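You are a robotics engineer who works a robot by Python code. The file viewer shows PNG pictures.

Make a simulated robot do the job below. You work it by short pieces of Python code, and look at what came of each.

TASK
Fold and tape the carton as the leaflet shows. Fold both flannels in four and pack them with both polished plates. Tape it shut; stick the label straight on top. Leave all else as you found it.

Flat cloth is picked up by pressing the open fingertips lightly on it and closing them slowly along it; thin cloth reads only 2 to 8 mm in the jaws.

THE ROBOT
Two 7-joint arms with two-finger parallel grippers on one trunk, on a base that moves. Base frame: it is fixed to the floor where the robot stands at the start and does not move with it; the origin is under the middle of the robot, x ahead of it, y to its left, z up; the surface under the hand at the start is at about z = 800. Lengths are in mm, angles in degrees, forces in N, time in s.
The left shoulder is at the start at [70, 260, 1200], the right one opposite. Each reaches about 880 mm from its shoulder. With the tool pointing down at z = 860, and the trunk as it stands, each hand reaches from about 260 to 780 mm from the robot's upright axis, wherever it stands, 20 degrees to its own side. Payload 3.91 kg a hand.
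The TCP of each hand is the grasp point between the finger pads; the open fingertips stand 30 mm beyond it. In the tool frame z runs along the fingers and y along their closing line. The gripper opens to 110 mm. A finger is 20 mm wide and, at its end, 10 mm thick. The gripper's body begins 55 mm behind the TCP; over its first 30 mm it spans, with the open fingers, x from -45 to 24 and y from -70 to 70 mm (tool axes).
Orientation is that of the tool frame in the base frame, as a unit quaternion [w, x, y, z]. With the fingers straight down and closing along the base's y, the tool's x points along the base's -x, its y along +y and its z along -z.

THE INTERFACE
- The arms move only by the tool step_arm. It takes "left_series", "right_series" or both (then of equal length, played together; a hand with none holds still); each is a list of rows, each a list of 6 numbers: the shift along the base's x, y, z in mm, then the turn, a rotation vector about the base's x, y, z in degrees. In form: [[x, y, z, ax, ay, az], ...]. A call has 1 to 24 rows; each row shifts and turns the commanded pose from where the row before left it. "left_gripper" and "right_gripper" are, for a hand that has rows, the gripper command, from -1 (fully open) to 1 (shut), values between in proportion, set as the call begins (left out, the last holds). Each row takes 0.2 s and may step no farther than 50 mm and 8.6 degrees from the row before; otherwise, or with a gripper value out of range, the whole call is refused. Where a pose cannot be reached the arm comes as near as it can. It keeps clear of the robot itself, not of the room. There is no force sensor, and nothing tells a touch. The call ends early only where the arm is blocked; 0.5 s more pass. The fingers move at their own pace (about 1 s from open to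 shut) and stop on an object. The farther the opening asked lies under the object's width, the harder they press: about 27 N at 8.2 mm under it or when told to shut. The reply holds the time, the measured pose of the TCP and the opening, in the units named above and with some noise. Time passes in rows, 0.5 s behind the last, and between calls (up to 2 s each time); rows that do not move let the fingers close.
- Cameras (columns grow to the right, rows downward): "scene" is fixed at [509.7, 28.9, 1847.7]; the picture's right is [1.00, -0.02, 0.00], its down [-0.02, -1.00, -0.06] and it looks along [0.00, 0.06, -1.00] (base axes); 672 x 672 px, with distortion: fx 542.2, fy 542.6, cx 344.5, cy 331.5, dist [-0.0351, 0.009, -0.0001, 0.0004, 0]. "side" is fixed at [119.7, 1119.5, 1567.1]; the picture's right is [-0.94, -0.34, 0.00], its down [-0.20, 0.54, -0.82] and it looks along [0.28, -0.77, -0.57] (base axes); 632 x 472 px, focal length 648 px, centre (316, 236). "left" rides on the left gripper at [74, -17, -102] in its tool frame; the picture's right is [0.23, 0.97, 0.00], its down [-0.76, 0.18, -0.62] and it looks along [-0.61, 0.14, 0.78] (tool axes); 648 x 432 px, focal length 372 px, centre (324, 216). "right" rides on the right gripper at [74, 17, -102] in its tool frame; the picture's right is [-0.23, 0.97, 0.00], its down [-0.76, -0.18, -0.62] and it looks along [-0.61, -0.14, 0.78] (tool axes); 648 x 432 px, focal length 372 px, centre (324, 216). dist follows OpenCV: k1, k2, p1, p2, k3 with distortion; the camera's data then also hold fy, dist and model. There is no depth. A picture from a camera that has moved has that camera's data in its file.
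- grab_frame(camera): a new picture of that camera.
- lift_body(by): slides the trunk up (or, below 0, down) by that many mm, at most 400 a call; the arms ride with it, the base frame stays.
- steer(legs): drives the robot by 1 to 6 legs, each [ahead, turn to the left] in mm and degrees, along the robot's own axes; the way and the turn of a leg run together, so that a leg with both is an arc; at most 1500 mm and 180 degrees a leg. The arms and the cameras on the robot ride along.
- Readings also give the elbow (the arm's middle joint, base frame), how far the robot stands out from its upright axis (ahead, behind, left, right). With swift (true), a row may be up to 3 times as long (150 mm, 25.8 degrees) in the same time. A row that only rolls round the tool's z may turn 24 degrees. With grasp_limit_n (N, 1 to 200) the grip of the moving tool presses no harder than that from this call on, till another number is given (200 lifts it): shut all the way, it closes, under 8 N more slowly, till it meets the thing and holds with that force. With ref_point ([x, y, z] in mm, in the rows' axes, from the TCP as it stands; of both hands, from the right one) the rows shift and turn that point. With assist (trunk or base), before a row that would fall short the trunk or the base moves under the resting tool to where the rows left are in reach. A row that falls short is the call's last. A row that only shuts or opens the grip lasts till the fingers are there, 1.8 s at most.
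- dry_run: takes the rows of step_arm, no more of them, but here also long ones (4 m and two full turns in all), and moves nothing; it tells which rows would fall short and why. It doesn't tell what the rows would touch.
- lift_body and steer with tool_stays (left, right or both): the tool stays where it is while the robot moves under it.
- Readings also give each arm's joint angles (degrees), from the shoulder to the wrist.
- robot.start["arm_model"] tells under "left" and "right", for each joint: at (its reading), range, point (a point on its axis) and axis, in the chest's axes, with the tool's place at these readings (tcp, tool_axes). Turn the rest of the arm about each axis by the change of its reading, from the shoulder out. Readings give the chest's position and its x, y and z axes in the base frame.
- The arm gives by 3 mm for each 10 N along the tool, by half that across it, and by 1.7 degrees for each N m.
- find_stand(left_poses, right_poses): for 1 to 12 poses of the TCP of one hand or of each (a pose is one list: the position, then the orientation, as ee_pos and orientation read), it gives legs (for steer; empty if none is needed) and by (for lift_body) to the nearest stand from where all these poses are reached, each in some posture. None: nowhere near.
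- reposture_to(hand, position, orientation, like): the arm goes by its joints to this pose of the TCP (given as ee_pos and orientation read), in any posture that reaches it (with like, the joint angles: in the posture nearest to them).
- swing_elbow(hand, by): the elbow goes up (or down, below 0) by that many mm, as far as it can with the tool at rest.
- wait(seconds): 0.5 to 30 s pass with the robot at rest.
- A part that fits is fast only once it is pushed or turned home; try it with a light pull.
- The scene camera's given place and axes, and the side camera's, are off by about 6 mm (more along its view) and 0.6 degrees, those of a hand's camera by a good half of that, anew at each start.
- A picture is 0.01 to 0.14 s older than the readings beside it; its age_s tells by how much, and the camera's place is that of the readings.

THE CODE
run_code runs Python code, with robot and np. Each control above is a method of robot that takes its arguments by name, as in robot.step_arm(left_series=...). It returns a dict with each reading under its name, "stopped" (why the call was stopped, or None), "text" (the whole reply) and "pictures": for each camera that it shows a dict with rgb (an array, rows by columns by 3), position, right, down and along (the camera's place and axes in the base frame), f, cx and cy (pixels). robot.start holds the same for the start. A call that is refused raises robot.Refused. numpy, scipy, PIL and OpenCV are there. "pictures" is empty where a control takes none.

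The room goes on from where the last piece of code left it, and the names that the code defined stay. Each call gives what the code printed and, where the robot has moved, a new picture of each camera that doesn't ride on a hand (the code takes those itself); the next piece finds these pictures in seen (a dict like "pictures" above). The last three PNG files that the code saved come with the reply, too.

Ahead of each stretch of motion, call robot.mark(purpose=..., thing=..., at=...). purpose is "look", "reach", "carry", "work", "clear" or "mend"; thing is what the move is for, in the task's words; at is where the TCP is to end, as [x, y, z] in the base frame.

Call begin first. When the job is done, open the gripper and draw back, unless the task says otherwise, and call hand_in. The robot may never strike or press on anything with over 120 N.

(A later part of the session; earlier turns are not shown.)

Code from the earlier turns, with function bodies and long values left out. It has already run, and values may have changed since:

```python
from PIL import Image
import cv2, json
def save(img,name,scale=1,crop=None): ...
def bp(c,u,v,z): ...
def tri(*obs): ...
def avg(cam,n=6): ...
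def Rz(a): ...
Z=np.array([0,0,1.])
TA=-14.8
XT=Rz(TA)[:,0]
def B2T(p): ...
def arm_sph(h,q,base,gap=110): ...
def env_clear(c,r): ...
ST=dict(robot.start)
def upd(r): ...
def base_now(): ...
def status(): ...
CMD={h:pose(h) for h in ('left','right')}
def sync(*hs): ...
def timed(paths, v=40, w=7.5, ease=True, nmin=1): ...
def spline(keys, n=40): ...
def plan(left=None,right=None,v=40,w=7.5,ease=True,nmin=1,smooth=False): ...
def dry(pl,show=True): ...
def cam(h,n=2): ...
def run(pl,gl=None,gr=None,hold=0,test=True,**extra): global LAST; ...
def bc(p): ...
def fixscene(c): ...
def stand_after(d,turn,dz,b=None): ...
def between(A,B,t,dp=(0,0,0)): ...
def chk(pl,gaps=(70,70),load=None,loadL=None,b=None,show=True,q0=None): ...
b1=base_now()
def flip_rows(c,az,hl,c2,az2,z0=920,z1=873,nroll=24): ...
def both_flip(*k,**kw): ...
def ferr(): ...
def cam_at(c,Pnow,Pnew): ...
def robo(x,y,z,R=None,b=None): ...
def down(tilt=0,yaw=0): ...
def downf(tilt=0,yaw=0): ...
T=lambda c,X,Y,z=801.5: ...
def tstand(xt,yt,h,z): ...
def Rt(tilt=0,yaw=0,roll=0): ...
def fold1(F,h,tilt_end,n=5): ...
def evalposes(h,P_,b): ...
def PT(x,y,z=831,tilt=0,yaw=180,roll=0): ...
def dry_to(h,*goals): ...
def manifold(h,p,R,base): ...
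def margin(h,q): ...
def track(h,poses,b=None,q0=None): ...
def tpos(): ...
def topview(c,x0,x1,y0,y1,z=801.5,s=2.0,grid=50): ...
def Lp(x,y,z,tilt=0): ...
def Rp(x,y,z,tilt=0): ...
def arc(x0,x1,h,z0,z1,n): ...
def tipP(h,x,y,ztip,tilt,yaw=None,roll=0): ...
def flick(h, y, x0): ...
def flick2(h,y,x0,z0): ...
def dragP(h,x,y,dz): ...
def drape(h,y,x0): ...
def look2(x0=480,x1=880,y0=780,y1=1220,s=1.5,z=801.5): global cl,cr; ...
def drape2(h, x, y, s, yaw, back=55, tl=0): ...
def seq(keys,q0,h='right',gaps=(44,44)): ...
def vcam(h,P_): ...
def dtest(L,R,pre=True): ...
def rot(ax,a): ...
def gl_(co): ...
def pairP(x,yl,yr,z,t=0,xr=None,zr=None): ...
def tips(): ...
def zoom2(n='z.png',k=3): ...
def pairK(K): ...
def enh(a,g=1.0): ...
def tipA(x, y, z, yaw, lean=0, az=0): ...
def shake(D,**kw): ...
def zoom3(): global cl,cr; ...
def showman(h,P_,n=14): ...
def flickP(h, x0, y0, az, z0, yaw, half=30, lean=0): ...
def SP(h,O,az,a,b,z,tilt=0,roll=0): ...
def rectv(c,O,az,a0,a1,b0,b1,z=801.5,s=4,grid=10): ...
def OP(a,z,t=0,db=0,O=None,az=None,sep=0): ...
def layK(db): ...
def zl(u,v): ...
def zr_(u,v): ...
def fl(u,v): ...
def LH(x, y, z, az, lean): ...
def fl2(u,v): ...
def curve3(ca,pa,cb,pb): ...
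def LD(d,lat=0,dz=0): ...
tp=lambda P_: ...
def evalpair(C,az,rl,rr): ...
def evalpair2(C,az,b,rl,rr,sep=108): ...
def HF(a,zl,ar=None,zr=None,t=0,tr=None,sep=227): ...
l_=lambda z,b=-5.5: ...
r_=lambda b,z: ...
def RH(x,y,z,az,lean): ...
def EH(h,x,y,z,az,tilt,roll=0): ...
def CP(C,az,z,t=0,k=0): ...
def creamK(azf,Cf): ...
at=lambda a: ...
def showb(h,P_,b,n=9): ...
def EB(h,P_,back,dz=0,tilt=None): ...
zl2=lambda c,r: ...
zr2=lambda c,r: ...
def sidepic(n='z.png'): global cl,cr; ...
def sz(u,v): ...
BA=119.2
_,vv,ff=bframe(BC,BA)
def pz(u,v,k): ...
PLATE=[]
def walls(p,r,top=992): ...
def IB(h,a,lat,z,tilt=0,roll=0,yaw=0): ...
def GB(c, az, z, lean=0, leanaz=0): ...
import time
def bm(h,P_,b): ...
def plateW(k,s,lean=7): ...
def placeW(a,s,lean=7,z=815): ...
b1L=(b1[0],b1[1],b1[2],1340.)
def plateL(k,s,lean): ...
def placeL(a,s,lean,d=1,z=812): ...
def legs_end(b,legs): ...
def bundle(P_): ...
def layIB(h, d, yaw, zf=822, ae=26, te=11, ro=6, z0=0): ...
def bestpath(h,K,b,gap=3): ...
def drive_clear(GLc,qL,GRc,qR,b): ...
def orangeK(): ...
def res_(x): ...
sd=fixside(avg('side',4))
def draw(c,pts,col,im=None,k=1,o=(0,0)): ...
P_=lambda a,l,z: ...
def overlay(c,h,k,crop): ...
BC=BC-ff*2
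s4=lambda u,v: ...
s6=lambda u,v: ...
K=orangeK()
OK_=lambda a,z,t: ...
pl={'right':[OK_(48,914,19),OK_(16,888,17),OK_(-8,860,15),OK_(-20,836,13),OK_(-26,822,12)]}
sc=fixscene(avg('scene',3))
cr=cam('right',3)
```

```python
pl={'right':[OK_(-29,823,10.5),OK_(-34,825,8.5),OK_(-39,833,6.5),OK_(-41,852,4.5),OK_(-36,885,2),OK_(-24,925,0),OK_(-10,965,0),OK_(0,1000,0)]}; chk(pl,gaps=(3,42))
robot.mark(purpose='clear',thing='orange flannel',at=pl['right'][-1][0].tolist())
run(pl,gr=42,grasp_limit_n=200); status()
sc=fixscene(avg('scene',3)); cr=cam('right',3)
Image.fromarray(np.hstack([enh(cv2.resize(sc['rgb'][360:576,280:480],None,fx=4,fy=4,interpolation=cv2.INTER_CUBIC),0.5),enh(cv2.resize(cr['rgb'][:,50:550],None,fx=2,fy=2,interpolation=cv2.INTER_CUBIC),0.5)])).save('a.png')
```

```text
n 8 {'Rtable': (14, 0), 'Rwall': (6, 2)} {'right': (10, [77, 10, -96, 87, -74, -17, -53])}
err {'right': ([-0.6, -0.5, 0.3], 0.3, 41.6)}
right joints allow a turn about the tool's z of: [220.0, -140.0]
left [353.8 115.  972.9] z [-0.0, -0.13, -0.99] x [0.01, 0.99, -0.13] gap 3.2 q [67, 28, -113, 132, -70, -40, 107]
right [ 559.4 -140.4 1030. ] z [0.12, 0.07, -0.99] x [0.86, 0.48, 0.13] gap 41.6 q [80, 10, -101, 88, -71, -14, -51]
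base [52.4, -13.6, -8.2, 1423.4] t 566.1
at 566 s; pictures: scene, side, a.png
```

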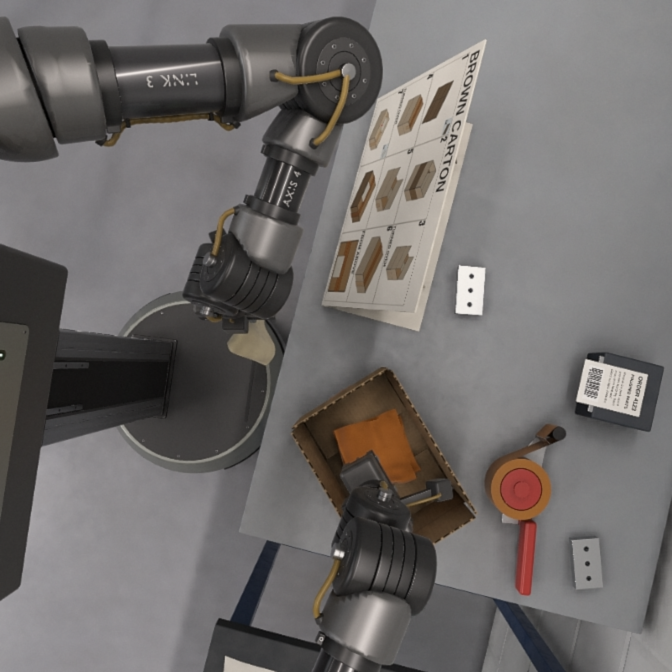

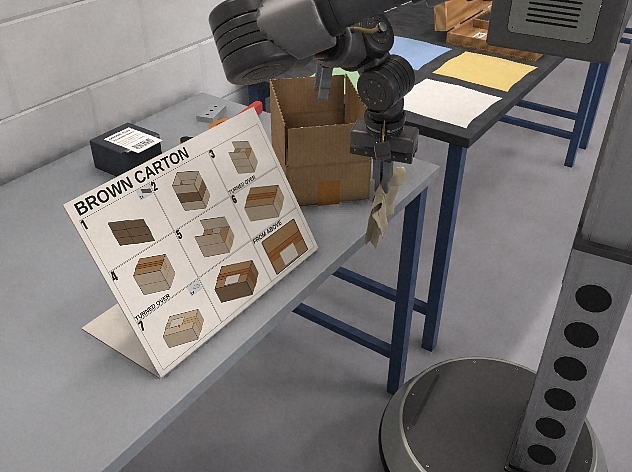

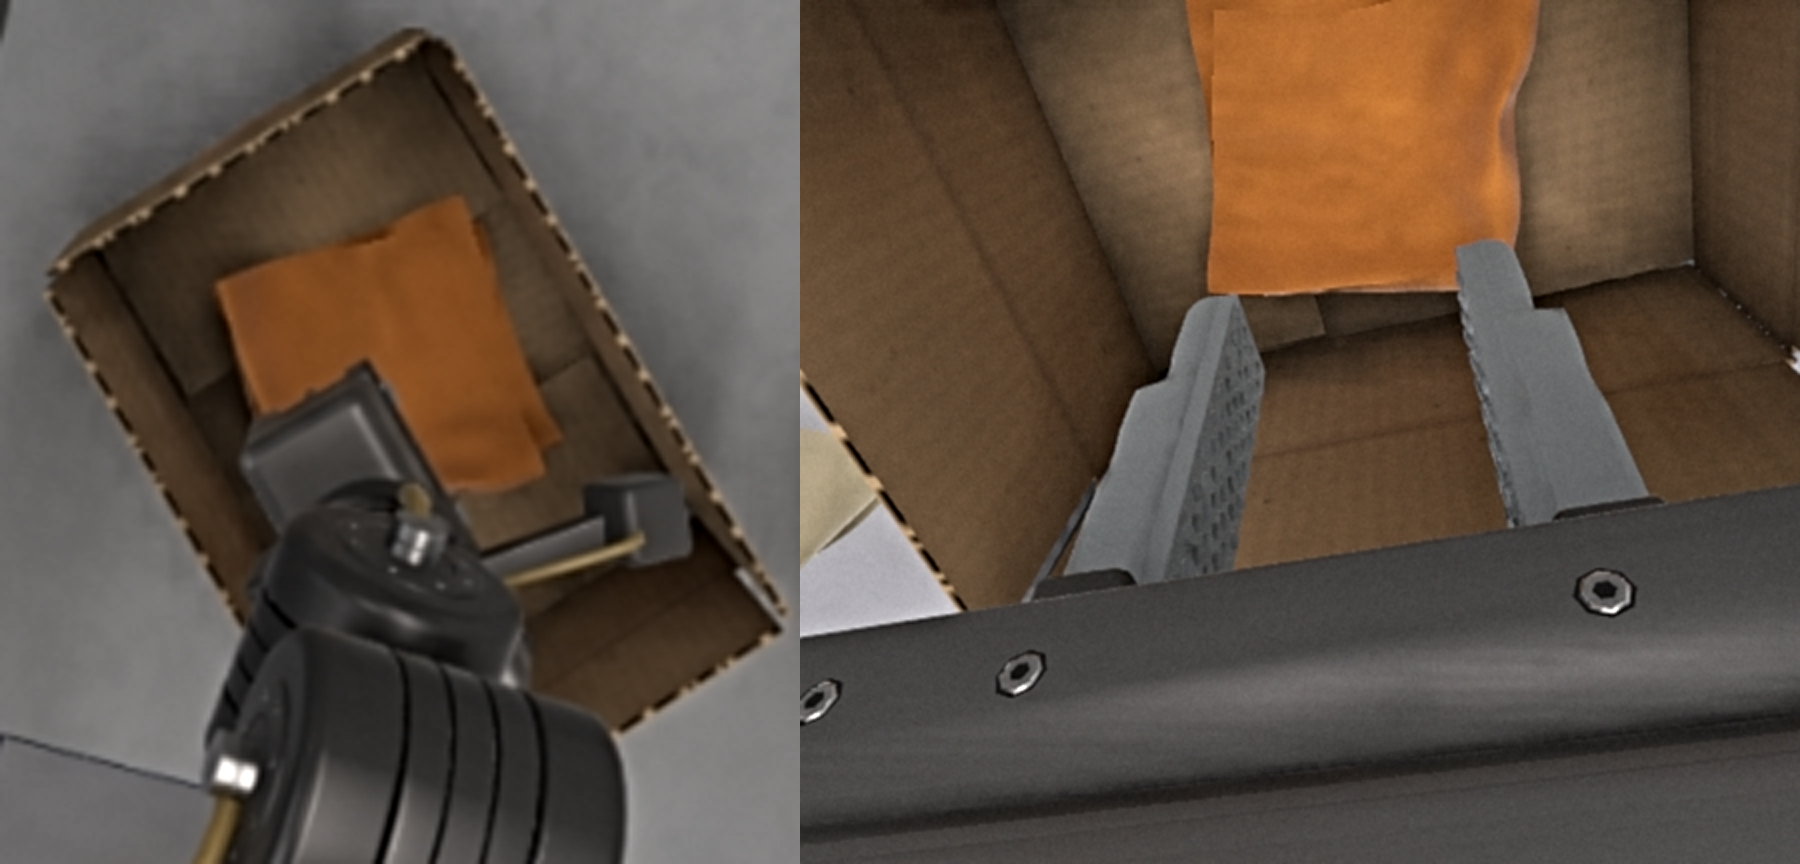

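```python
print([bc(bp(sc,280+(u+0.5)/4-0.5,360+(v+0.5)/4-0.5,812)).round().tolist() for u,v in ((217,282),(462,196),(563,440),(543,475))],[bc(bp(cr,50+(u-800)/2,v/2,812)).round().tolist() for u,v in ((1208,292),(1500,285),(1520,200),(1505,120),(1535,20),(1213,12))])
def up(P_,dz): return (P_[0]+Z*dz,P_[1])
def atz(P_,z): return up(P_,z-(P_[0][2]+30*P_[1][2,2]))
def xfer(G,Pl,zh=1025): 
    m=between(atz(G,zh),atz(Pl,zh+8),0.5)
    return [G,up(G,60),between(atz(G,zh-40),m,0.45),up(m,8),atz(Pl,zh-5),atz(Pl,920),Pl]
def bestpath2(h,K,b,gap,n=9):
    p=timed({h:spline(K)},30,6)[h]; q,E=manifold(h,*K[0],b); best=(-99,None,None)
    for i in range(0,len(q),max(1,len(q)//n)):
        Q,Er=track(h,p,b,q[i]); m=margin(h,Q).min()-Er.max()*3
        if m>best[0]: best=(m,q[i],Q)
    if best[2] is None: return None
    S=[arm_sph(h,qq,b,gap) for qq in best[2]]
    return round(best[0]),'wall',round(min(walls(*s) for s in S)),'leaf',round(min(env_clear(*s)['leaflet'] for s in S)),best[1].round().astype(int).tolist(),best[2][-1].round().astype(int).tolist()
bN=base_now()
for nm,b in (('b1 1423',b1[:3]+(1423,)),('b1 1380',b1[:3]+(1380,)),('b1 1340',b1L),('b1-8 1340',stand_after(0,-8,0,b1L))):
    for s in (1,-1):
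        print(nm,'p1 W',s,bestpath2('right',xfer(plateW(0,s,6),placeW(40,s,6)),b,60))
        print(nm,'p1 L',s,bestpath2('right',xfer(plateL(0,s,0),placeL(40 if s>0 else 40,s,0)),b,100))
        for le in (17,25): print(nm,'p2 L',s,le,bestpath2('right',xfer(plateL(1,s,le),placeL(-25,s,le)),b,100))
```

```text
[[78.0, -47.0, 812.0], [55.0, 73.0, 812.0], [-67.0, 56.0, 812.0], [-76.0, 39.0, 812.0]] [[84.0, -55.0, 812.0], [-49.0, -80.0, 812.0], [-62.0, -44.0, 812.0], [-59.0, -11.0, 812.0], [-75.0, 23.0, 812.0], [46.0, 53.0, 812.0]]
b1 1423 p1 W 1 None
b1 1423 p1 L 1 None
b1 1423 p2 L 1 17 None
b1 1423 p2 L 1 25 None
b1 1423 p1 W -1 None
b1 1423 p1 L -1 None
b1 1423 p2 L -1 17 None
b1 1423 p2 L -1 25 None
b1 1380 p1 W 1 (-4, 'wall', 4, 'leaf', 24, [70, -5, -142, 29, -36, 28, -88], [74, 34, -141, 115, -34, -40, -23])
b1 1380 p1 L 1 None
b1 1380 p2 L 1 17 None
b1 1380 p2 L 1 25 (1, 'wall', 10, 'leaf', 87, [60, 41, -143, 26, -3, 20, -32], [72, 21, -138, 106, -68, -32, 92])
b1 1380 p1 W -1 None
b1 1380 p1 L -1 None
b1 1380 p2 L -1 17 None
b1 1380 p2 L -1 25 None
b1 1340 p1 W 1 (-46, 'wall', 4, 'leaf', 24, [76, 0, -131, 41, -44, 19, -92], [81, 34, -142, 122, -38, -40, -17])
b1 1340 p1 L 1 (0, 'wall', 15, 'leaf', 37, [71, -10, -138, 20, -52, 31, -8], [79, 35, -137, 118, -44, -31, 72])
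b1 1340 p2 L 1 17 (-4, 'wall', 15, 'leaf', 116, [63, 40, -129, 19, -25, 30, -52], [82, 25, -145, 117, -56, -32, 88])
b1 1340 p2 L 1 25 (-5, 'wall', 10, 'leaf', 87, [64, 51, -114, 39, -24, 9, -60], [80, 17, -146, 115, -64, -29, 100])
b1 1340 p1 W -1 None
b1 1340 p1 L -1 None
b1 1340 p2 L -1 17 None
b1 1340 p2 L -1 25 None
b1-8 1340 p1 W 1 None
b1-8 1340 p1 L 1 None
b1-8 1340 p2 L 1 17 None
b1-8 1340 p2 L 1 25 (2, 'wall', 10, 'leaf', 92, [68, 33, -145, 25, -10, 22, -36], [79, 13, -138, 108, -71, -27, 91])
b1-8 1340 p1 W -1 None
b1-8 1340 p1 L -1 None
b1-8 1340 p2 L -1 17 None
b1-8 1340 p2 L -1 25 None
at 566 s; pictures: none, as the robot has not moved
```

```python
def bestpath3(h,K,b,gap,n=8,show=False):
    p=timed({h:spline(K)},40,8)[h]; q,E=manifold(h,*K[0],b); best=(-199,None,None,None)
    for i in range(0,len(q),max(1,len(q)//n)):
        Q,Er=track(h,p,b,q[i]); m=margin(h,Q).min()-Er.max()*3
        if m>best[0]: best=(m,q[i],Q,Er)
    if best[2] is None: return -199
    if show:
        S=[arm_sph(h,qq,b,gap) for qq in best[2]]; print('wall',round(min(walls(*s) for s in S)),'leaf',round(min(env_clear(*s)['leaflet'] for s in S)),'err',best[3].max().round(1)); print(best[2][::3].round().astype(int))
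    return round(best[0])
def xfer(G,Pl,zh=1012):
    cross=between(atz(G,zh),atz(Pl,zh),0.68)
    return [G,up(G,70),up(between(atz(G,zh),atz(Pl,zh),0.3),-18),up(cross,4),atz(Pl,zh-30),atz(Pl,900),Pl]
t0=time.time(); out=[]
for X,Y in ((122,27),(130,90),(160,130),(130,160),(190,170)):
  for H in (28,36,44):
    for Zc in (1345,1385):
        b=tstand(X,Y,H,Zc)
        if bm('right',plateL(1,1,22),b)<5: continue
        m1=max((bestpath3('right',xfer(plateW(0,1,6),placeW(38,1,6)),b,60,4),'W'),(bestpath3('right',xfer(plateL(0,1,8),placeL(20,1,8)),b,100,4),'L'))
        m2=bestpath3('right',xfer(plateL(1,1,22),placeL(-25,1,22)),b,100,4)
        print(X,Y,H,Zc,m1,m2,round(time.time()-t0))
```

```text
122 27 36 1345 (-199, 'W') -199 1
122 27 44 1345 (1, 'L') 0 1
122 27 44 1385 (5, 'L') 0 2
130 90 36 1345 (-1, 'L') 0 2
130 90 44 1345 (-78, 'L') -46 3
130 90 44 1385 (-16, 'L') -13 3
160 130 28 1345 (-22, 'L') -16 4
160 130 36 1345 (-102, 'L') -105 4
160 130 36 1385 (-39, 'L') -36 5
160 130 44 1345 (-172, 'L') -165 5
160 130 44 1385 (-103, 'L') -63 5
130 160 36 1345 (-68, 'L') -64 6
130 160 44 1345 (-132, 'L') -128 6
190 170 28 1345 (-121, 'L') -115 7
190 170 28 1385 (-57, 'L') -55 7
190 170 36 1345 (-194, 'L') -163 8
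190 170 36 1385 (-142, 'L') -114 8
190 170 44 1345 (-199, 'W') -199 9
190 170 44 1385 (-185, 'L') -141 9
at 566 s; pictures: none, as the robot has not moved
```

```python
bN=base_now()
for Zc in (1423,1390,1360):
  for turn in (33,37):
    b=stand_after(76,turn,Zc-bN[3],bN)
    print(Zc,turn,np.round(b),[(le,bestpath3('right',xfer(plateL(0,1,le),placeL(-28,1,le,-1)),b,100,5)) for le in (8,13)],[(le,bestpath3('right',xfer(plateL(1,1,le),placeL(38,1,le,-1)),b,100,5)) for le in (22,28,34)])
b=stand_after(76,37,1390-bN[3],bN)
bestpath3('right',xfer(plateL(0,1,13),placeL(-28,1,13,-1)),b,100,8,True); bestpath3('right',xfer(plateL(1,1,28),placeL(38,1,28,-1)),b,100,8,True)
```

```text
1423 33 [ 127.   -3.   25. 1423.] [(8, -199), (13, -199)] [(22, -199), (28, -199), (34, -199)]
1423 37 [ 126.   -0.   29. 1423.] [(8, -85), (13, -118)] [(22, -199), (28, -199), (34, -199)]
1390 33 [ 127.   -3.   25. 1390.] [(8, -145), (13, 0)] [(22, -199), (28, 5), (34, 17)]
1390 37 [ 126.   -0.   29. 1390.] [(8, 11), (13, 0)] [(22, -199), (28, 14), (34, 17)]
1360 33 [ 127.   -3.   25. 1360.] [(8, 0), (13, 9)] [(22, 8), (28, 13), (34, 16)]
1360 37 [ 126.   -0.   29. 1360.] [(8, 8), (13, 9)] [(22, 8), (28, 9), (34, 13)]
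wall 8 leaf 7 err 0.0
[[  70    0 -121   41  -53   -5   -6]
 [  83   13 -117   74  -59  -12   -7]
 [  93   29 -118  104  -59  -16  -20]
 [  95   41 -120  118  -55  -18  -44]
 [  97   53 -122  127  -53  -16  -73]
 [  96   67 -125  132  -53  -14 -106]
 [  87   69 -127  126  -47  -14 -133]
 [  69   60 -127  109  -29  -16 -143]]
wall 10 leaf 174 err 0.0
[[  47   51  -76   31  -29    1  -85]
 [  49   69  -73   66  -37   -6  -87]
 [  50   82  -73   95  -40   -7  -92]
 [  50   86  -73  109  -42   -3 -105]
 [  51   85  -74  120  -46   -2 -118]
 [  50   76  -76  130  -52   -7 -127]
 [  43   68  -80  119  -47   -9 -144]
 [  35   60  -84  103  -37   -7 -156]]
at 566 s; pictures: none, as the robot has not moved
```

```python
for Zc in (1365,1345):
  for d,turn in ((76,37),(85,37)):
    b=stand_after(d,turn,Zc-bN[3],bN); print(Zc,d,B2T(np.array([b[0],b[1],0])).round())
    for le in (0,4):
        print(' lean',le,end=' '); K=xfer(plateL(0,1,le),placeL(-28,1,le,-1)); m=bestpath3('right',K,b,100,6); print(m,end=' ')
        q,E=manifold('right',*K[0],b); print([(int(qq[2]),round(env_clear(*arm_sph('right',qq,b,110))['leaflet']),round(walls(*arm_sph('right',qq,b,110))),round(float(margin('right',qq)))) for qq in q[np.argsort(q[:,2])][::max(1,len(q)//6)]])
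```

```text
1365 76 [122.  32.   0.]
 lean 0 -57 [(-145, 25, 148, 1), (-25, 48, 87, 20), (-14, 37, 56, 21), (-9, 17, 32, 18), (-6, -13, 31, 13), (0, -27, 56, 0), (141, 54, 148, 6)]
 lean 4 0 [(-145, 16, 143, 2), (-54, 52, 112, 16), (-23, 42, 62, 23), (-12, 5, 16, 18), (-4, -37, 41, 0), (107, 43, 143, 4)]
1365 85 [130.  36.   0.]
 lean 0 -69 [(-146, 29, 148, 1), (-35, 57, 95, 18), (-15, 43, 55, 22), (-9, 19, 22, 18), (-6, -17, 28, 12), (22, -13, 102, 5), (143, 54, 148, 3)]
 lean 4 2 [(-144, 19, 142, 2), (-94, 50, 131, 21), (-47, 56, 92, 23), (-15, 30, 29, 21), (-8, -33, 26, 3), (46, -1, 116, 1), (139, 42, 142, 1)]
1345 76 [122.  32.   0.]
 lean 0 -60 [(-145, 28, 148, 1), (-31, 55, 83, 20), (-13, 43, 43, 22), (-8, -12, 9, 13), (-6, -19, 20, 5), (115, 53, 132, 8), (146, 52, 148, 0)]
 lean 4 5 [(-146, 18, 143, 0), (-97, 49, 125, 19), (-50, 54, 88, 20), (-15, 40, 25, 22), (-11, -26, 4, 8), (37, -13, 101, 1), (135, 40, 142, 0)]
1345 85 [130.  36.   0.]
 lean 0 3 [(-143, 32, 148, 4), (-104, 55, 127, 19), (-21, 54, 53, 24), (-9, 3, -6, 16), (3, -29, 51, 2), (93, 49, 127, 6), (137, 55, 148, 4)]
 lean 4 0 [(-144, 21, 142, 2), (-103, 47, 131, 21), (-63, 58, 96, 16), (-29, 52, 49, 23), (-13, 41, 16, 22), (-11, 27, -2, 20), (144, 41, 142, 0)]
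at 566 s; pictures: none, as the robot has not moved
```

```python
bS=stand_after(82,37,0,bN)
q={}
qq=np.array(ST['right_joint angles'],float)
for k in range(1,7): qq=track('right',[CMD['right']]*2,stand_after(82*k/6,37*k/6,0,bN),qq)[0][-1]
print(qq.round(), 'left', {a:round(v) for a,v in env_clear(*arm_sph('left',np.array(ST['left_joint angles'],float),bS,3)).items()})
G1=plateL(0,1,4)
robot.mark(purpose='reach',thing='polished plate',at=G1[0].tolist())
r=upd(robot.steer(legs=[[82,37]],tool_stays='right')); print(r['stopped'],[l for l in r['text'].split('\n') if not l.startswith(('left_','right_'))]); sync('left','right'); status()
K=[up(between(CMD['right'],atz(G1,1015),0.25),14),between(CMD['right'],atz(G1,1015),0.7),atz(G1,912)]
K[1]=(K[1][0]+XT*25,K[1][1])
pl=plan(right=K,smooth=True); chk(pl,gaps=(3,110)); print(dry(pl,False)['text'][:300])
```

```text
[  75.   57. -109.  141.  -74.  -38.  -10.] left {'table': 200, 'table2': 722, 'leaflet': 232}
None ['t: 572.4', 'trunk travel left (down, up): [-934.0, 6.0]', 'robot x, y, heading: [133.7, -0.0, 28.3]', 'stands out: [470.0, 280.0, 490.0, 630.0]', 'chest position: [131.8, 0.5, 1423.8]', 'chest axes: [[0.8818, 0.4716, -0.0001], [-0.4716, 0.8818, 0.0002], [0.0002, -0.0001, 1.0]]']
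left [298.9 282.  972.5] z [0.07, -0.1, -0.99] x [-0.58, 0.8, -0.13] gap 3.2 q [67, 28, -113, 132, -70, -40, 107]
right [ 557.9 -145.4 1029.8] z [0.12, 0.06, -0.99] x [0.87, 0.47, 0.13] gap 41.6 q [73, 57, -107, 141, -76, -38, -9]
base [131.8, 0.5, 28.1, 1423.8] t 572.4
n 12 {'Rleaflet': (46, 4), 'Rwall': (22, 3)} {'right': (4, [73, 3, -107, 41, -64, -2, -15])}
every row is in reach
at 572 s; pictures: scene, side
```

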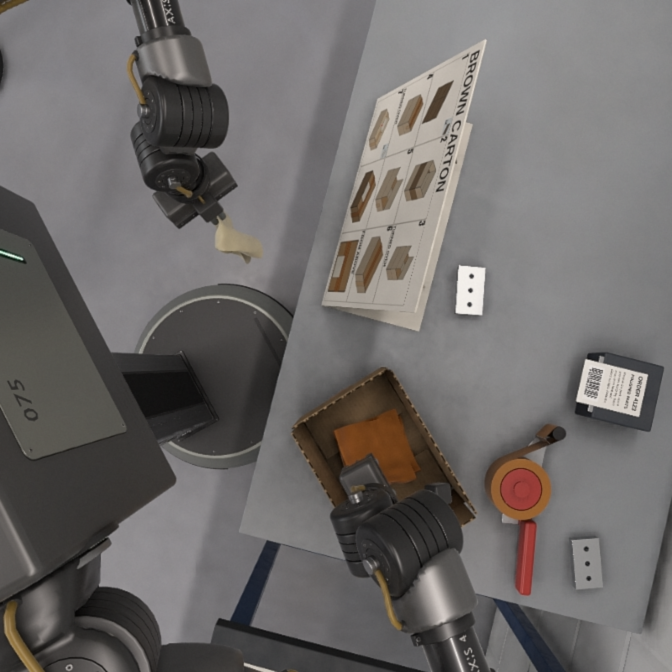

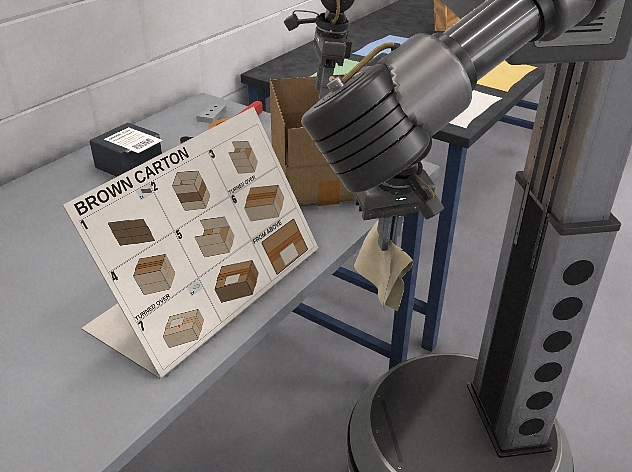

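```python
run(pl,gr=110); status()
cr=cam('right',3); cl=cam('left',2)
def topB(c,C,az,ha,hb,z,s=4,grid=10):
    # top view about base point C; picture up = base azimuth az
    O=B2T(np.r_[C[:2],0])[:2]; return rectv(c,O,az-TA,-ha,ha,-hb,hb,z=z,s=s,grid=grid)
Image.fromarray(topB(cr,PLATE[0][0],PLATE[0][1]-90,60,80,814,5)).save('t.png')
Image.fromarray(np.hstack([enh(c['rgb'],0.8) for c in (cl,cr)])).save('h.png')
```

```text
err {'right': ([-0.7, -0.1, 0.5], 0.3, 110.0)}
right joints allow a turn about the tool's z of: [360.0, -180.0]
left [298.8 282.1 972.5] z [0.07, -0.1, -0.99] x [-0.58, 0.8, -0.13] gap 3.2 q [67, 28, -113, 132, -70, -40, 107]
right [749.5 168.3 942.4] z [0.07, -0.0, -1.0] x [0.99, -0.1, 0.07] gap 110.0 q [75, 3, -114, 44, -61, 3, -10]
base [131.7, 0.5, 28.1, 1424.8] t 575.3
at 575 s; pictures: scene, side, t.png, h.png
```

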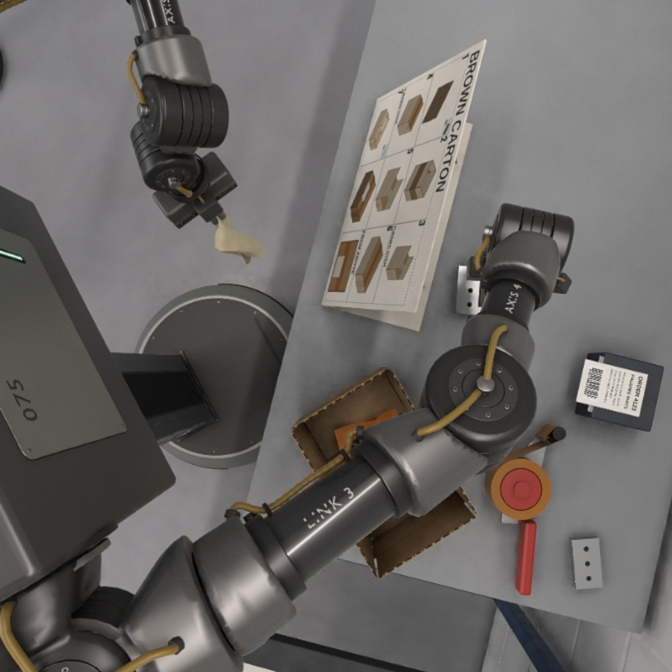

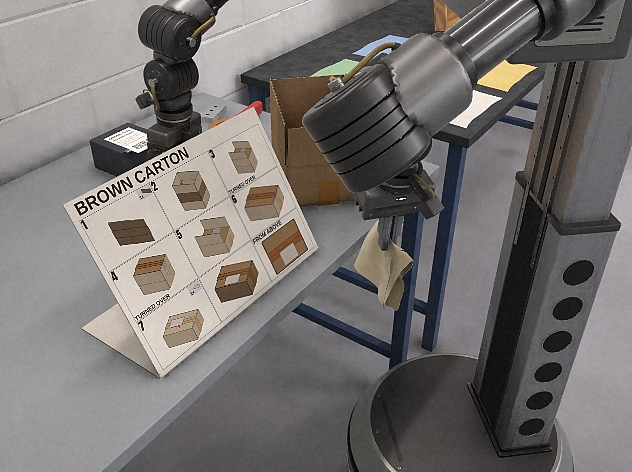

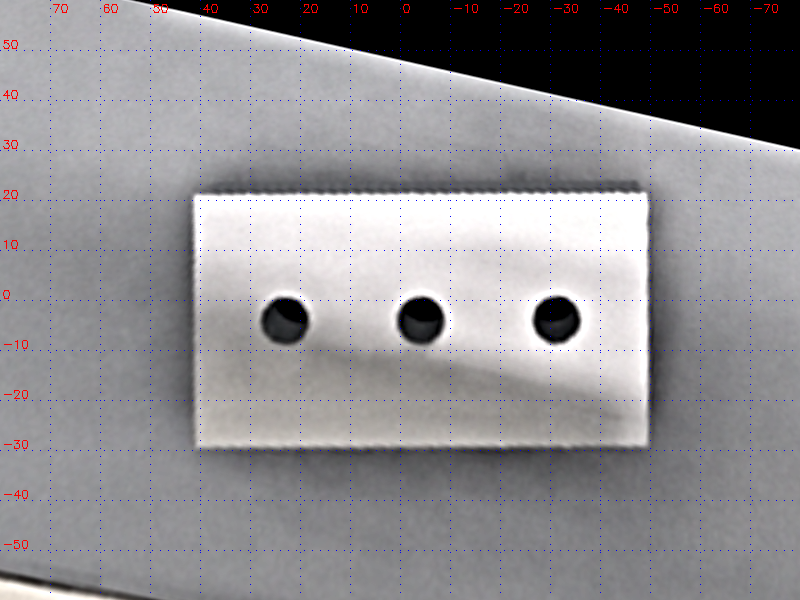

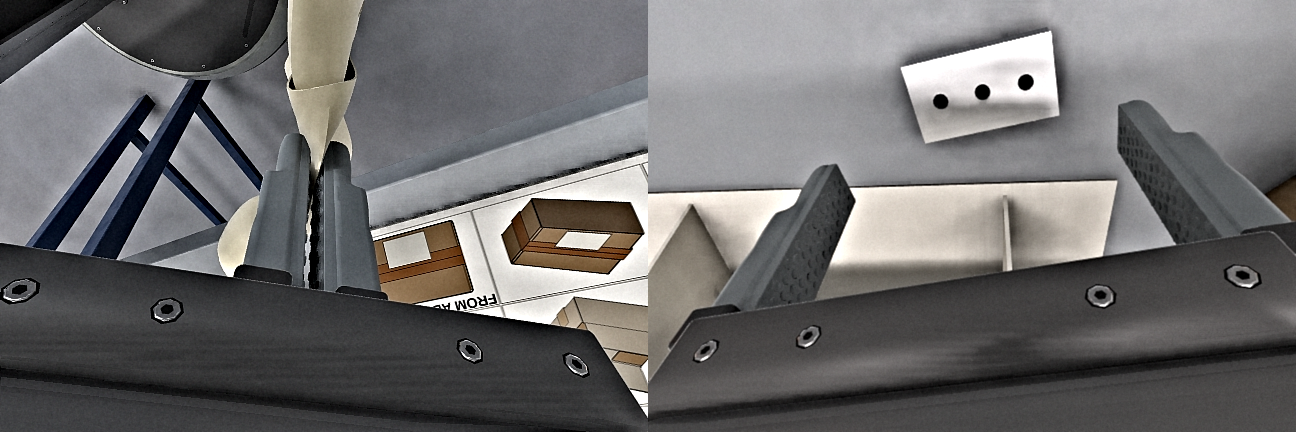

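```python
c,azp=PLATE[0]; c=c+Rz(azp-90)[:,0]*-4+Rz(azp)[:,0]*-4; PLATE[0]=(c,azp); G1=up(plateL(0,1,4),-0.7)
robot.mark(purpose='reach',thing='polished plate',at=G1[0].tolist())
r=upd(robot.lift_body(by=-68)); print(r['stopped']); sync('left','right'); status()
pl=plan(right=[up(G1,22),G1],v=14); chk(pl,gaps=(3,110))
run(pl); print(tips())
cr=cam('right',2); save(enh(cr['rgb'],0.6),'h.png',2)
```

```text
None
left [299.8 282.4 905. ] z [0.07, -0.1, -0.99] x [-0.58, 0.8, -0.12] gap 3.2 q [67, 28, -113, 132, -70, -39, 107]
right [750.1 168.5 874.4] z [0.07, -0.0, -1.0] x [0.99, -0.1, 0.07] gap 110.0 q [75, 3, -114, 44, -61, 2, -10]
base [131.9, 0.5, 28.1, 1355.8] t 576.8
n 5 {'Rtable': (-1, 4), 'Rleaflet': (36, 4)} {'right': (22, [70, -1, -116, 35, -58, 4, -14])}
err {'right': ([-0.2, -0.1, -0.0], 0.2, 110.0)}
right joints allow a turn about the tool's z of: [350.0, -180.0]
[[220.2, 347.1, 874.7], [680.9, 350.1, 803.0]]
at 578 s; pictures: scene, side, h.png
```

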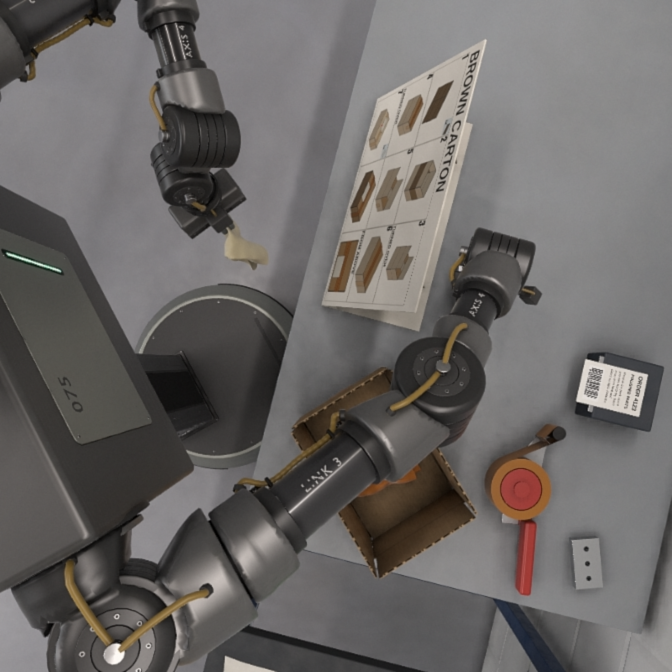

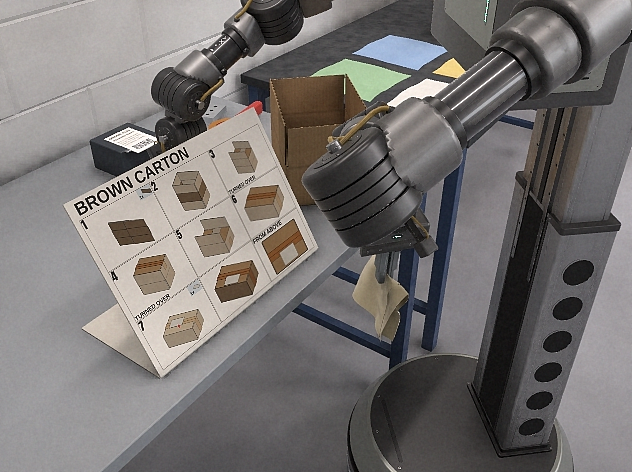

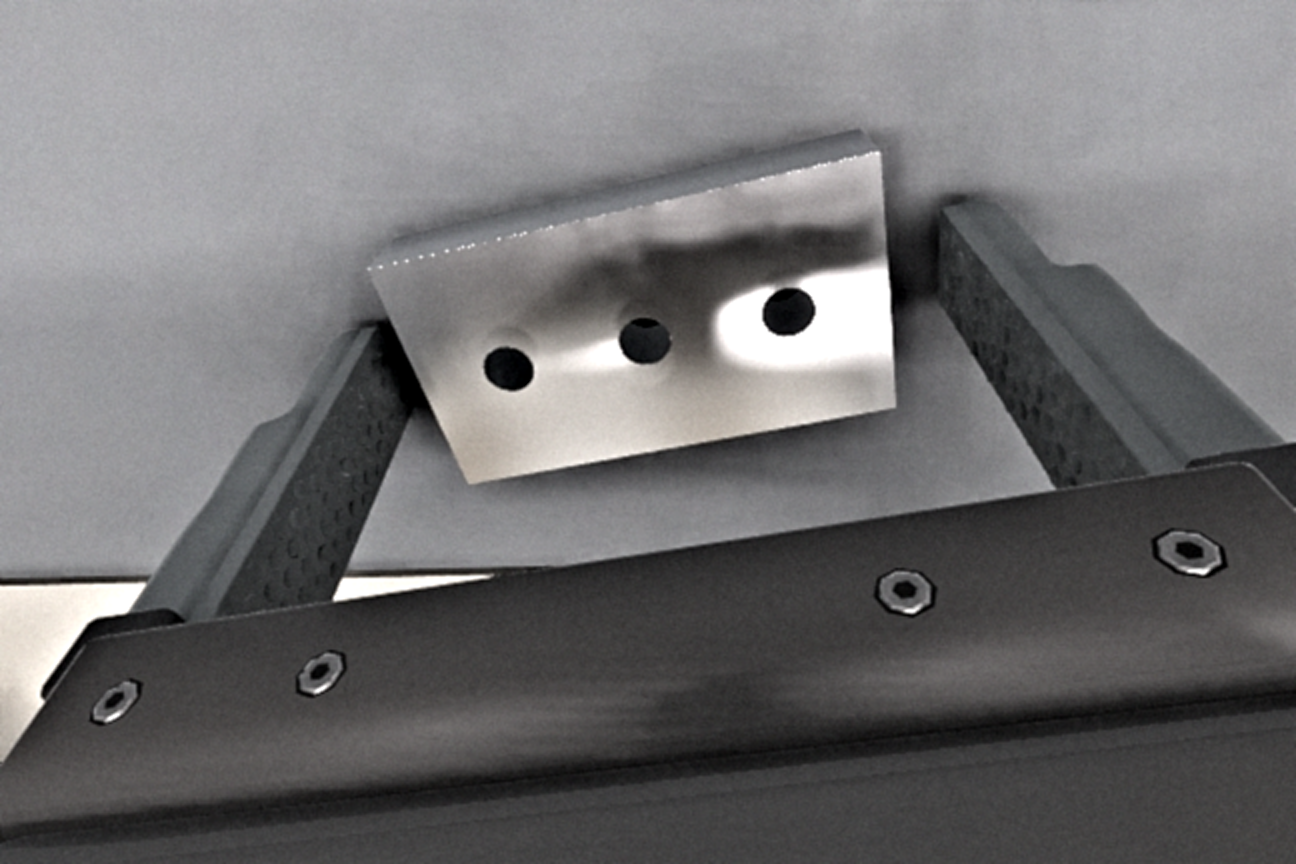

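```python
run({'right':[CMD['right']]},gr=0,test=False); print(ST['right_finger_gap'])
def placeL2(a,lat,lean,z,yaw=-8): az=BA+yaw; return GB(BC+vv*a+ff*lat,az,z+10*np.sin(np.radians(lean)),lean,az)
def plateload(P_):
    t=P_[0]+30*P_[1][:,2]+Z*4; y=P_[1][:,1]; x=np.cross(y,Z); return np.array([t+y*j+x*i for j in (-38,0,38) for i in (-18,18)]),np.full(6,9.)
Pl1=placeL2(-26,-5,4,812.5)
K=xfer(G1,Pl1,1018); K[2]=(K[2][0]+XT*25,K[2][1]); K=K[1:-1]+[up(Pl1,28)]
pl=plan(right=K,smooth=True,v=36,w=6.5); Q=chk(pl,gaps=(3,91),load=plateload); print(dry(pl,False)['text'][:400]); print(Q['right'][::3].round().astype(int))
```

```text
err {'right': ([0.4, -0.0, 0.2], 0.2, 89.5)}
right joints allow a turn about the tool's z of: [350.0, -180.0]
89.5
n 25 {'Rtable': (17, 0), 'Rleaflet': (39, 0), 'Rwall': (7, 23), 'loadrtable': (15, 0), 'loadrwall': (18, 16)} {'right': (3, [70, 59, -119, 120, -48, -29, -122])}
every row is in reach
[[  72    2 -115   40  -59    2  -11]
 [  83   12 -110   66  -67   -2  -12]
 [  92   26 -109   92  -70   -2  -21]
 [  96   35 -111  108  -70   -4  -34]
 [  98   43 -112  123  -70   -6  -47]
 [  99   52 -114  134  -70   -9  -65]
 [  96   62 -116  141  -70  -14  -89]
 [  84   63 -118  133  -62  -23 -109]
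 [  70   59 -119  120  -48  -29 -122]]
at 580 s; pictures: scene, side
```

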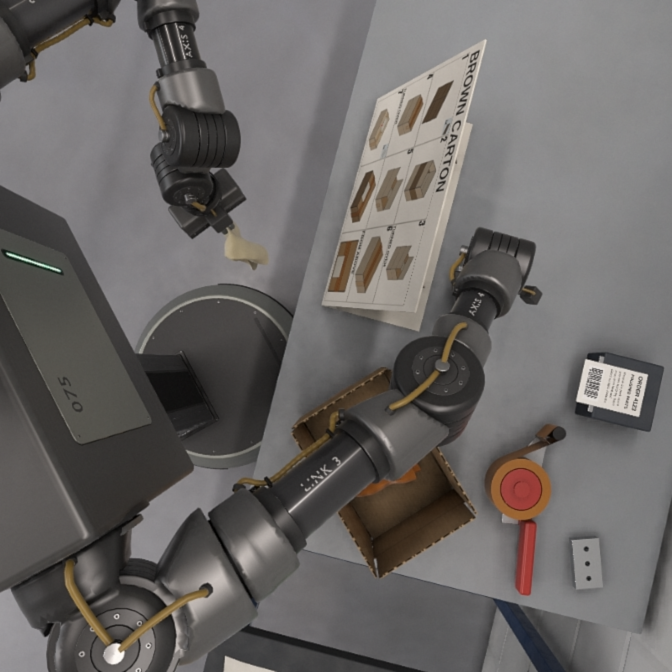

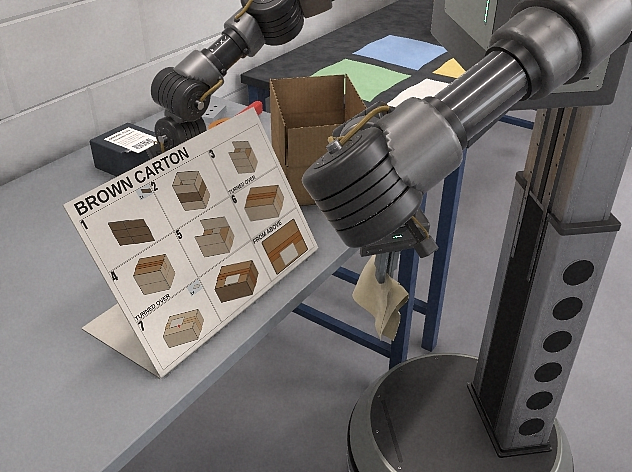

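```python
Pl1=placeL2(-26,-3,4,812.5)
K=xfer(G1,Pl1,1018); K[2]=(K[2][0]+XT*25,K[2][1]); K=K[1:-2]+[atz(Pl1,925)]
pl=plan(right=K,smooth=True,v=36,w=6.5); chk(pl,gaps=(3,91),load=plateload)
robot.mark(purpose='carry',thing='polished plate',at=Pl1[0].tolist())
run(pl); status()
sc=fixscene(avg('scene',3)); cr=cam('right',3)
im=cv2.resize(enh(cr['rgb'],0.5),None,fx=2,fy=2,interpolation=cv2.INTER_CUBIC); P_=lambda a,l,z: BC+vv*a+ff*l+Z*z
draw(cr,[P_(a,s*88,806.5) for s in (-1,1) for a in range(-130,131,10)]+[P_(a,s*88,992) for s in (-1,1) for a in range(-130,-10,10)]+[P_(-130,l,806.5) for l in range(-80,81,10)]+[P_(-41,l,806.5) for l in range(-80,81,10)],(0,255,0),im,2)
Image.fromarray(im).save('b.png')
```

```text
n 23 {'Rtable': (17, 0), 'Rleaflet': (39, 0), 'Rwall': (17, 17), 'loadrtable': (15, 0), 'loadrwall': (17, 17)} {'right': (3, [83, 62, -118, 132, -61, -24, -110])}
err {'right': ([-0.2, -0.9, 0.4], 0.2, 89.5)}
right joints allow a turn about the tool's z of: [280.0, -60.0]
left [298.9 282.3 904.4] z [0.07, -0.1, -0.99] x [-0.58, 0.8, -0.13] gap 3.2 q [67, 28, -113, 132, -70, -39, 107]
right [ 578.4 -162.6  955.3] z [-0.02, 0.06, -1.0] x [-0.36, 0.93, 0.07] gap 89.5 q [83, 62, -118, 132, -61, -24, -109]
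base [131.6, 0.6, 28.1, 1354.5] t 584.6
at 585 s; pictures: scene, side, b.png
```

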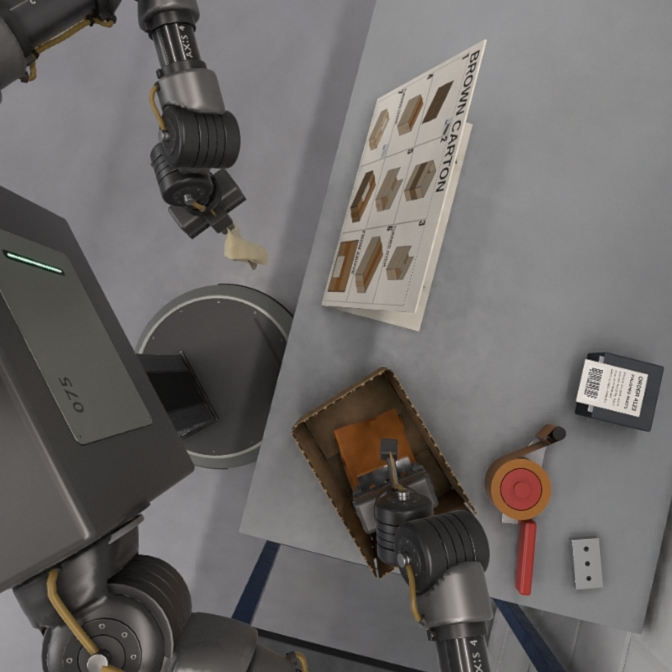

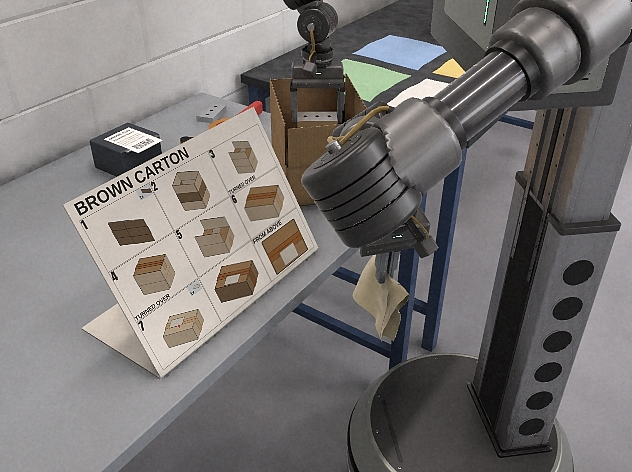

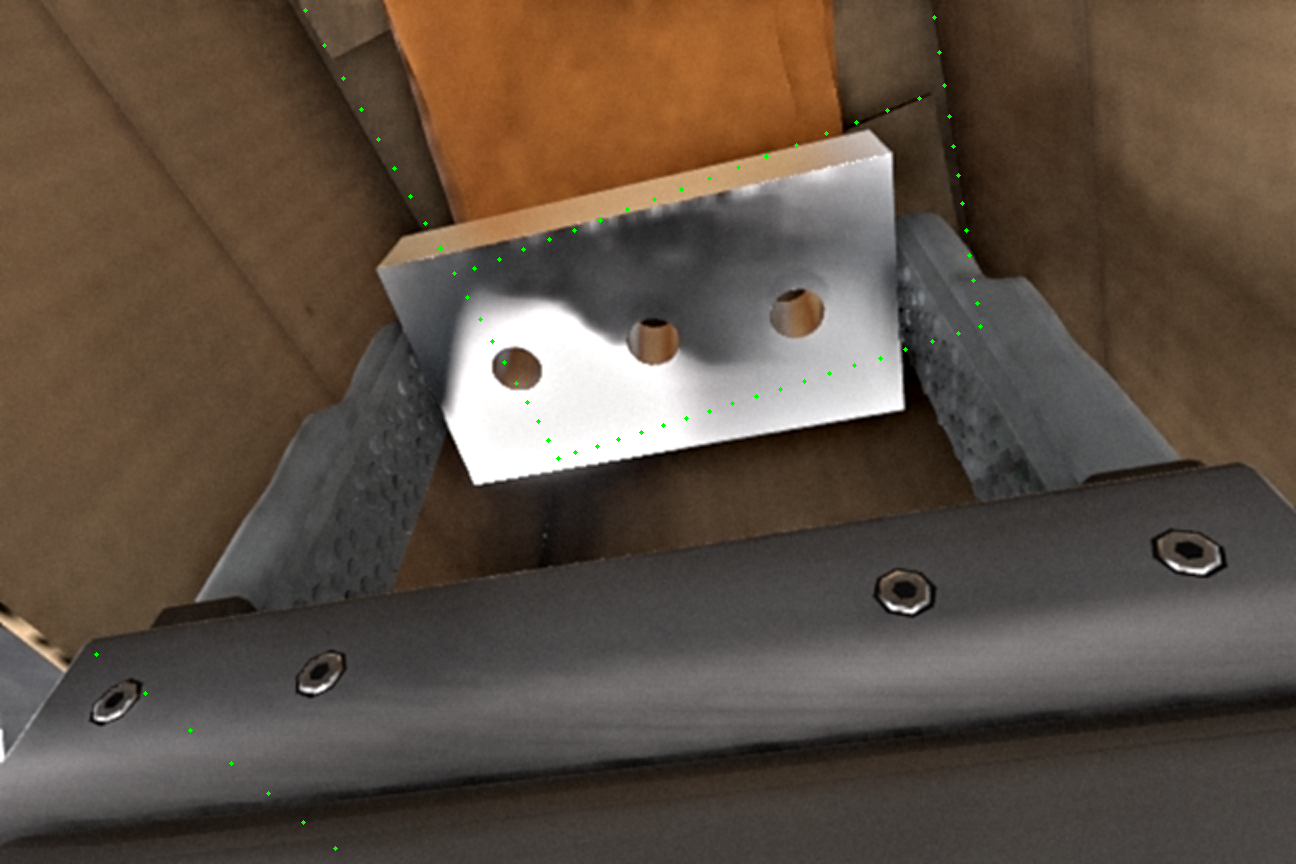

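```python
pl={'right':[atz(Pl1,z) for z in (905,872,843,825,816,812.5)]}; chk(pl,gaps=(3,91))
run(pl); print(tips())
cr=cam('right',2); save(enh(cr['rgb'],0.6),'h.png',2)
```

```text
n 6 {'Rtable': (8, 5), 'Rwall': (9, 1)} {'right': (15, [66, 57, -118, 115, -44, -29, -126])}
err {'right': ([-0.0, -0.4, 0.9], 0.3, 89.5)}
right joints allow a turn about the tool's z of: [300.0, -50.0]
[[219.7, 346.9, 874.5], [599.7, -7.3, 813.4]]
at 586 s; pictures: scene, side, h.png
```

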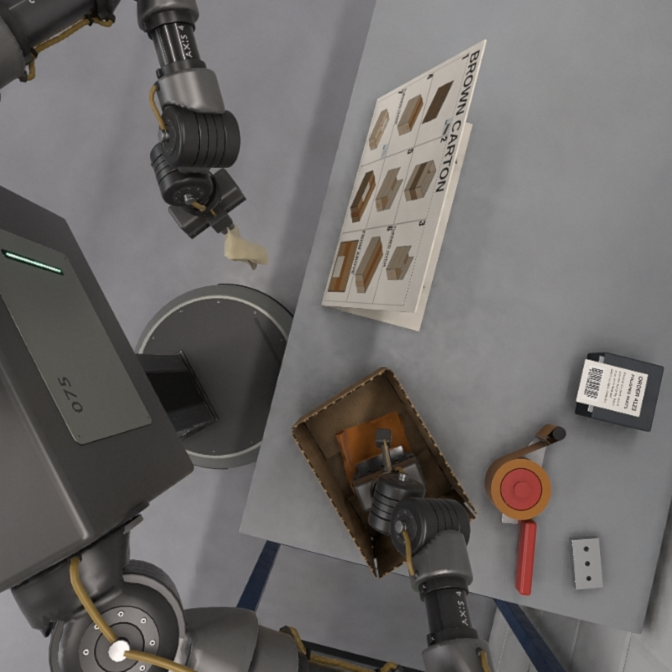

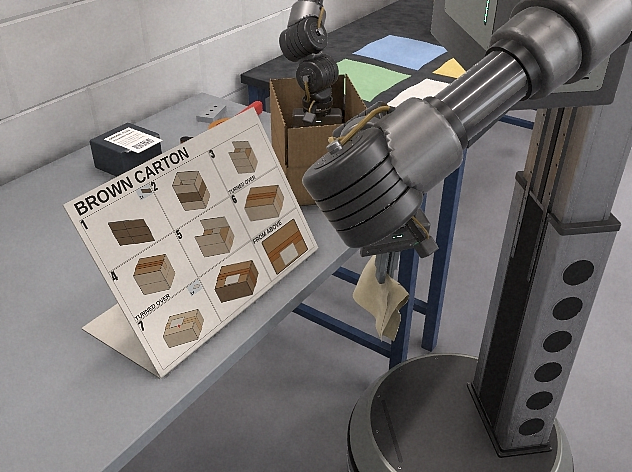

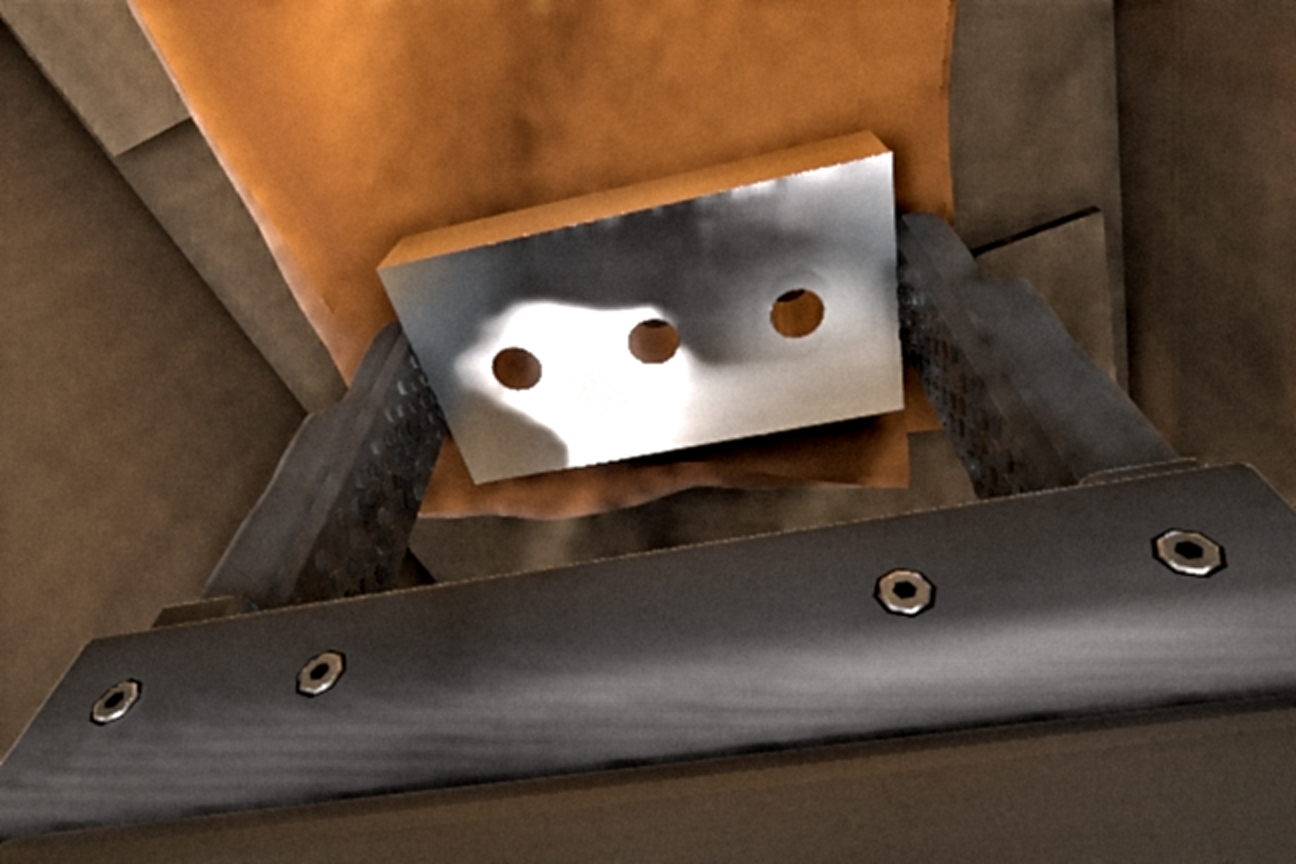

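```python
run({'right':[atz(Pl1,811.3)]},test=False); print(tips())
c,azp=PLATE[1]; PLATE[1]=(c+np.array([-4,-3,0]),azp)
LE2=25; G2=up(plateL(1,1,LE2),-0.7); H2=(G2[0]-G2[1][:,2]*45+Z*35,G2[1])
robot.mark(purpose='clear',thing='polished plate',at=atz(Pl1,1010)[0].tolist())
run({'right':[CMD['right']]},gr=102,test=False)
m1=between(atz(Pl1,1012),atz(H2,1012),0.28); m2=between(atz(Pl1,1012),atz(H2,1012),0.7)
K=[atz(Pl1,860),atz(Pl1,935),up(between(atz(Pl1,1000),m1,0.15),0),up(m1,8),up(m2,-45),H2]
pl=plan(right=K,smooth=True,v=38,w=7); Q=chk(pl,gaps=(3,104)); print(dry(pl,False)['text'][:400]); print(Q['right'][::3].round().astype(int))
cr=cam('right',2); save(enh(cr['rgb'],0.6),'h.png',2)
```

```text
err {'right': ([0.1, -0.2, 1.6], 0.3, 89.5)}
right joints allow a turn about the tool's z of: [300.0, -50.0]
[[219.6, 346.9, 874.5], [599.7, -7.1, 812.9]]
err {'right': ([-0.5, -0.2, 0.2], 0.3, 101.5)}
right joints allow a turn about the tool's z of: [300.0, -50.0]
n 22 {'Rtable': (25, 0), 'Rwall': (2, 12), 'Rgun': (56, 19)} {'right': (5, [72, 66, -111, 63, -30, -3, -61])}
every row is in reach
[[  69   58 -120  118  -46  -29 -123]
 [  84   63 -117  134  -63  -22 -108]
 [  96   71 -113  138  -71  -12  -97]
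 [  98   80 -111  126  -69  -10  -97]
 [  95   82 -111  114  -61  -11  -92]
 [  90   80 -112  100  -50  -10  -85]
 [  81   74 -113   82  -38   -7  -74]
 [  72   66 -111   63  -30   -3  -61]]
at 588 s; pictures: scene, side, h.png
```

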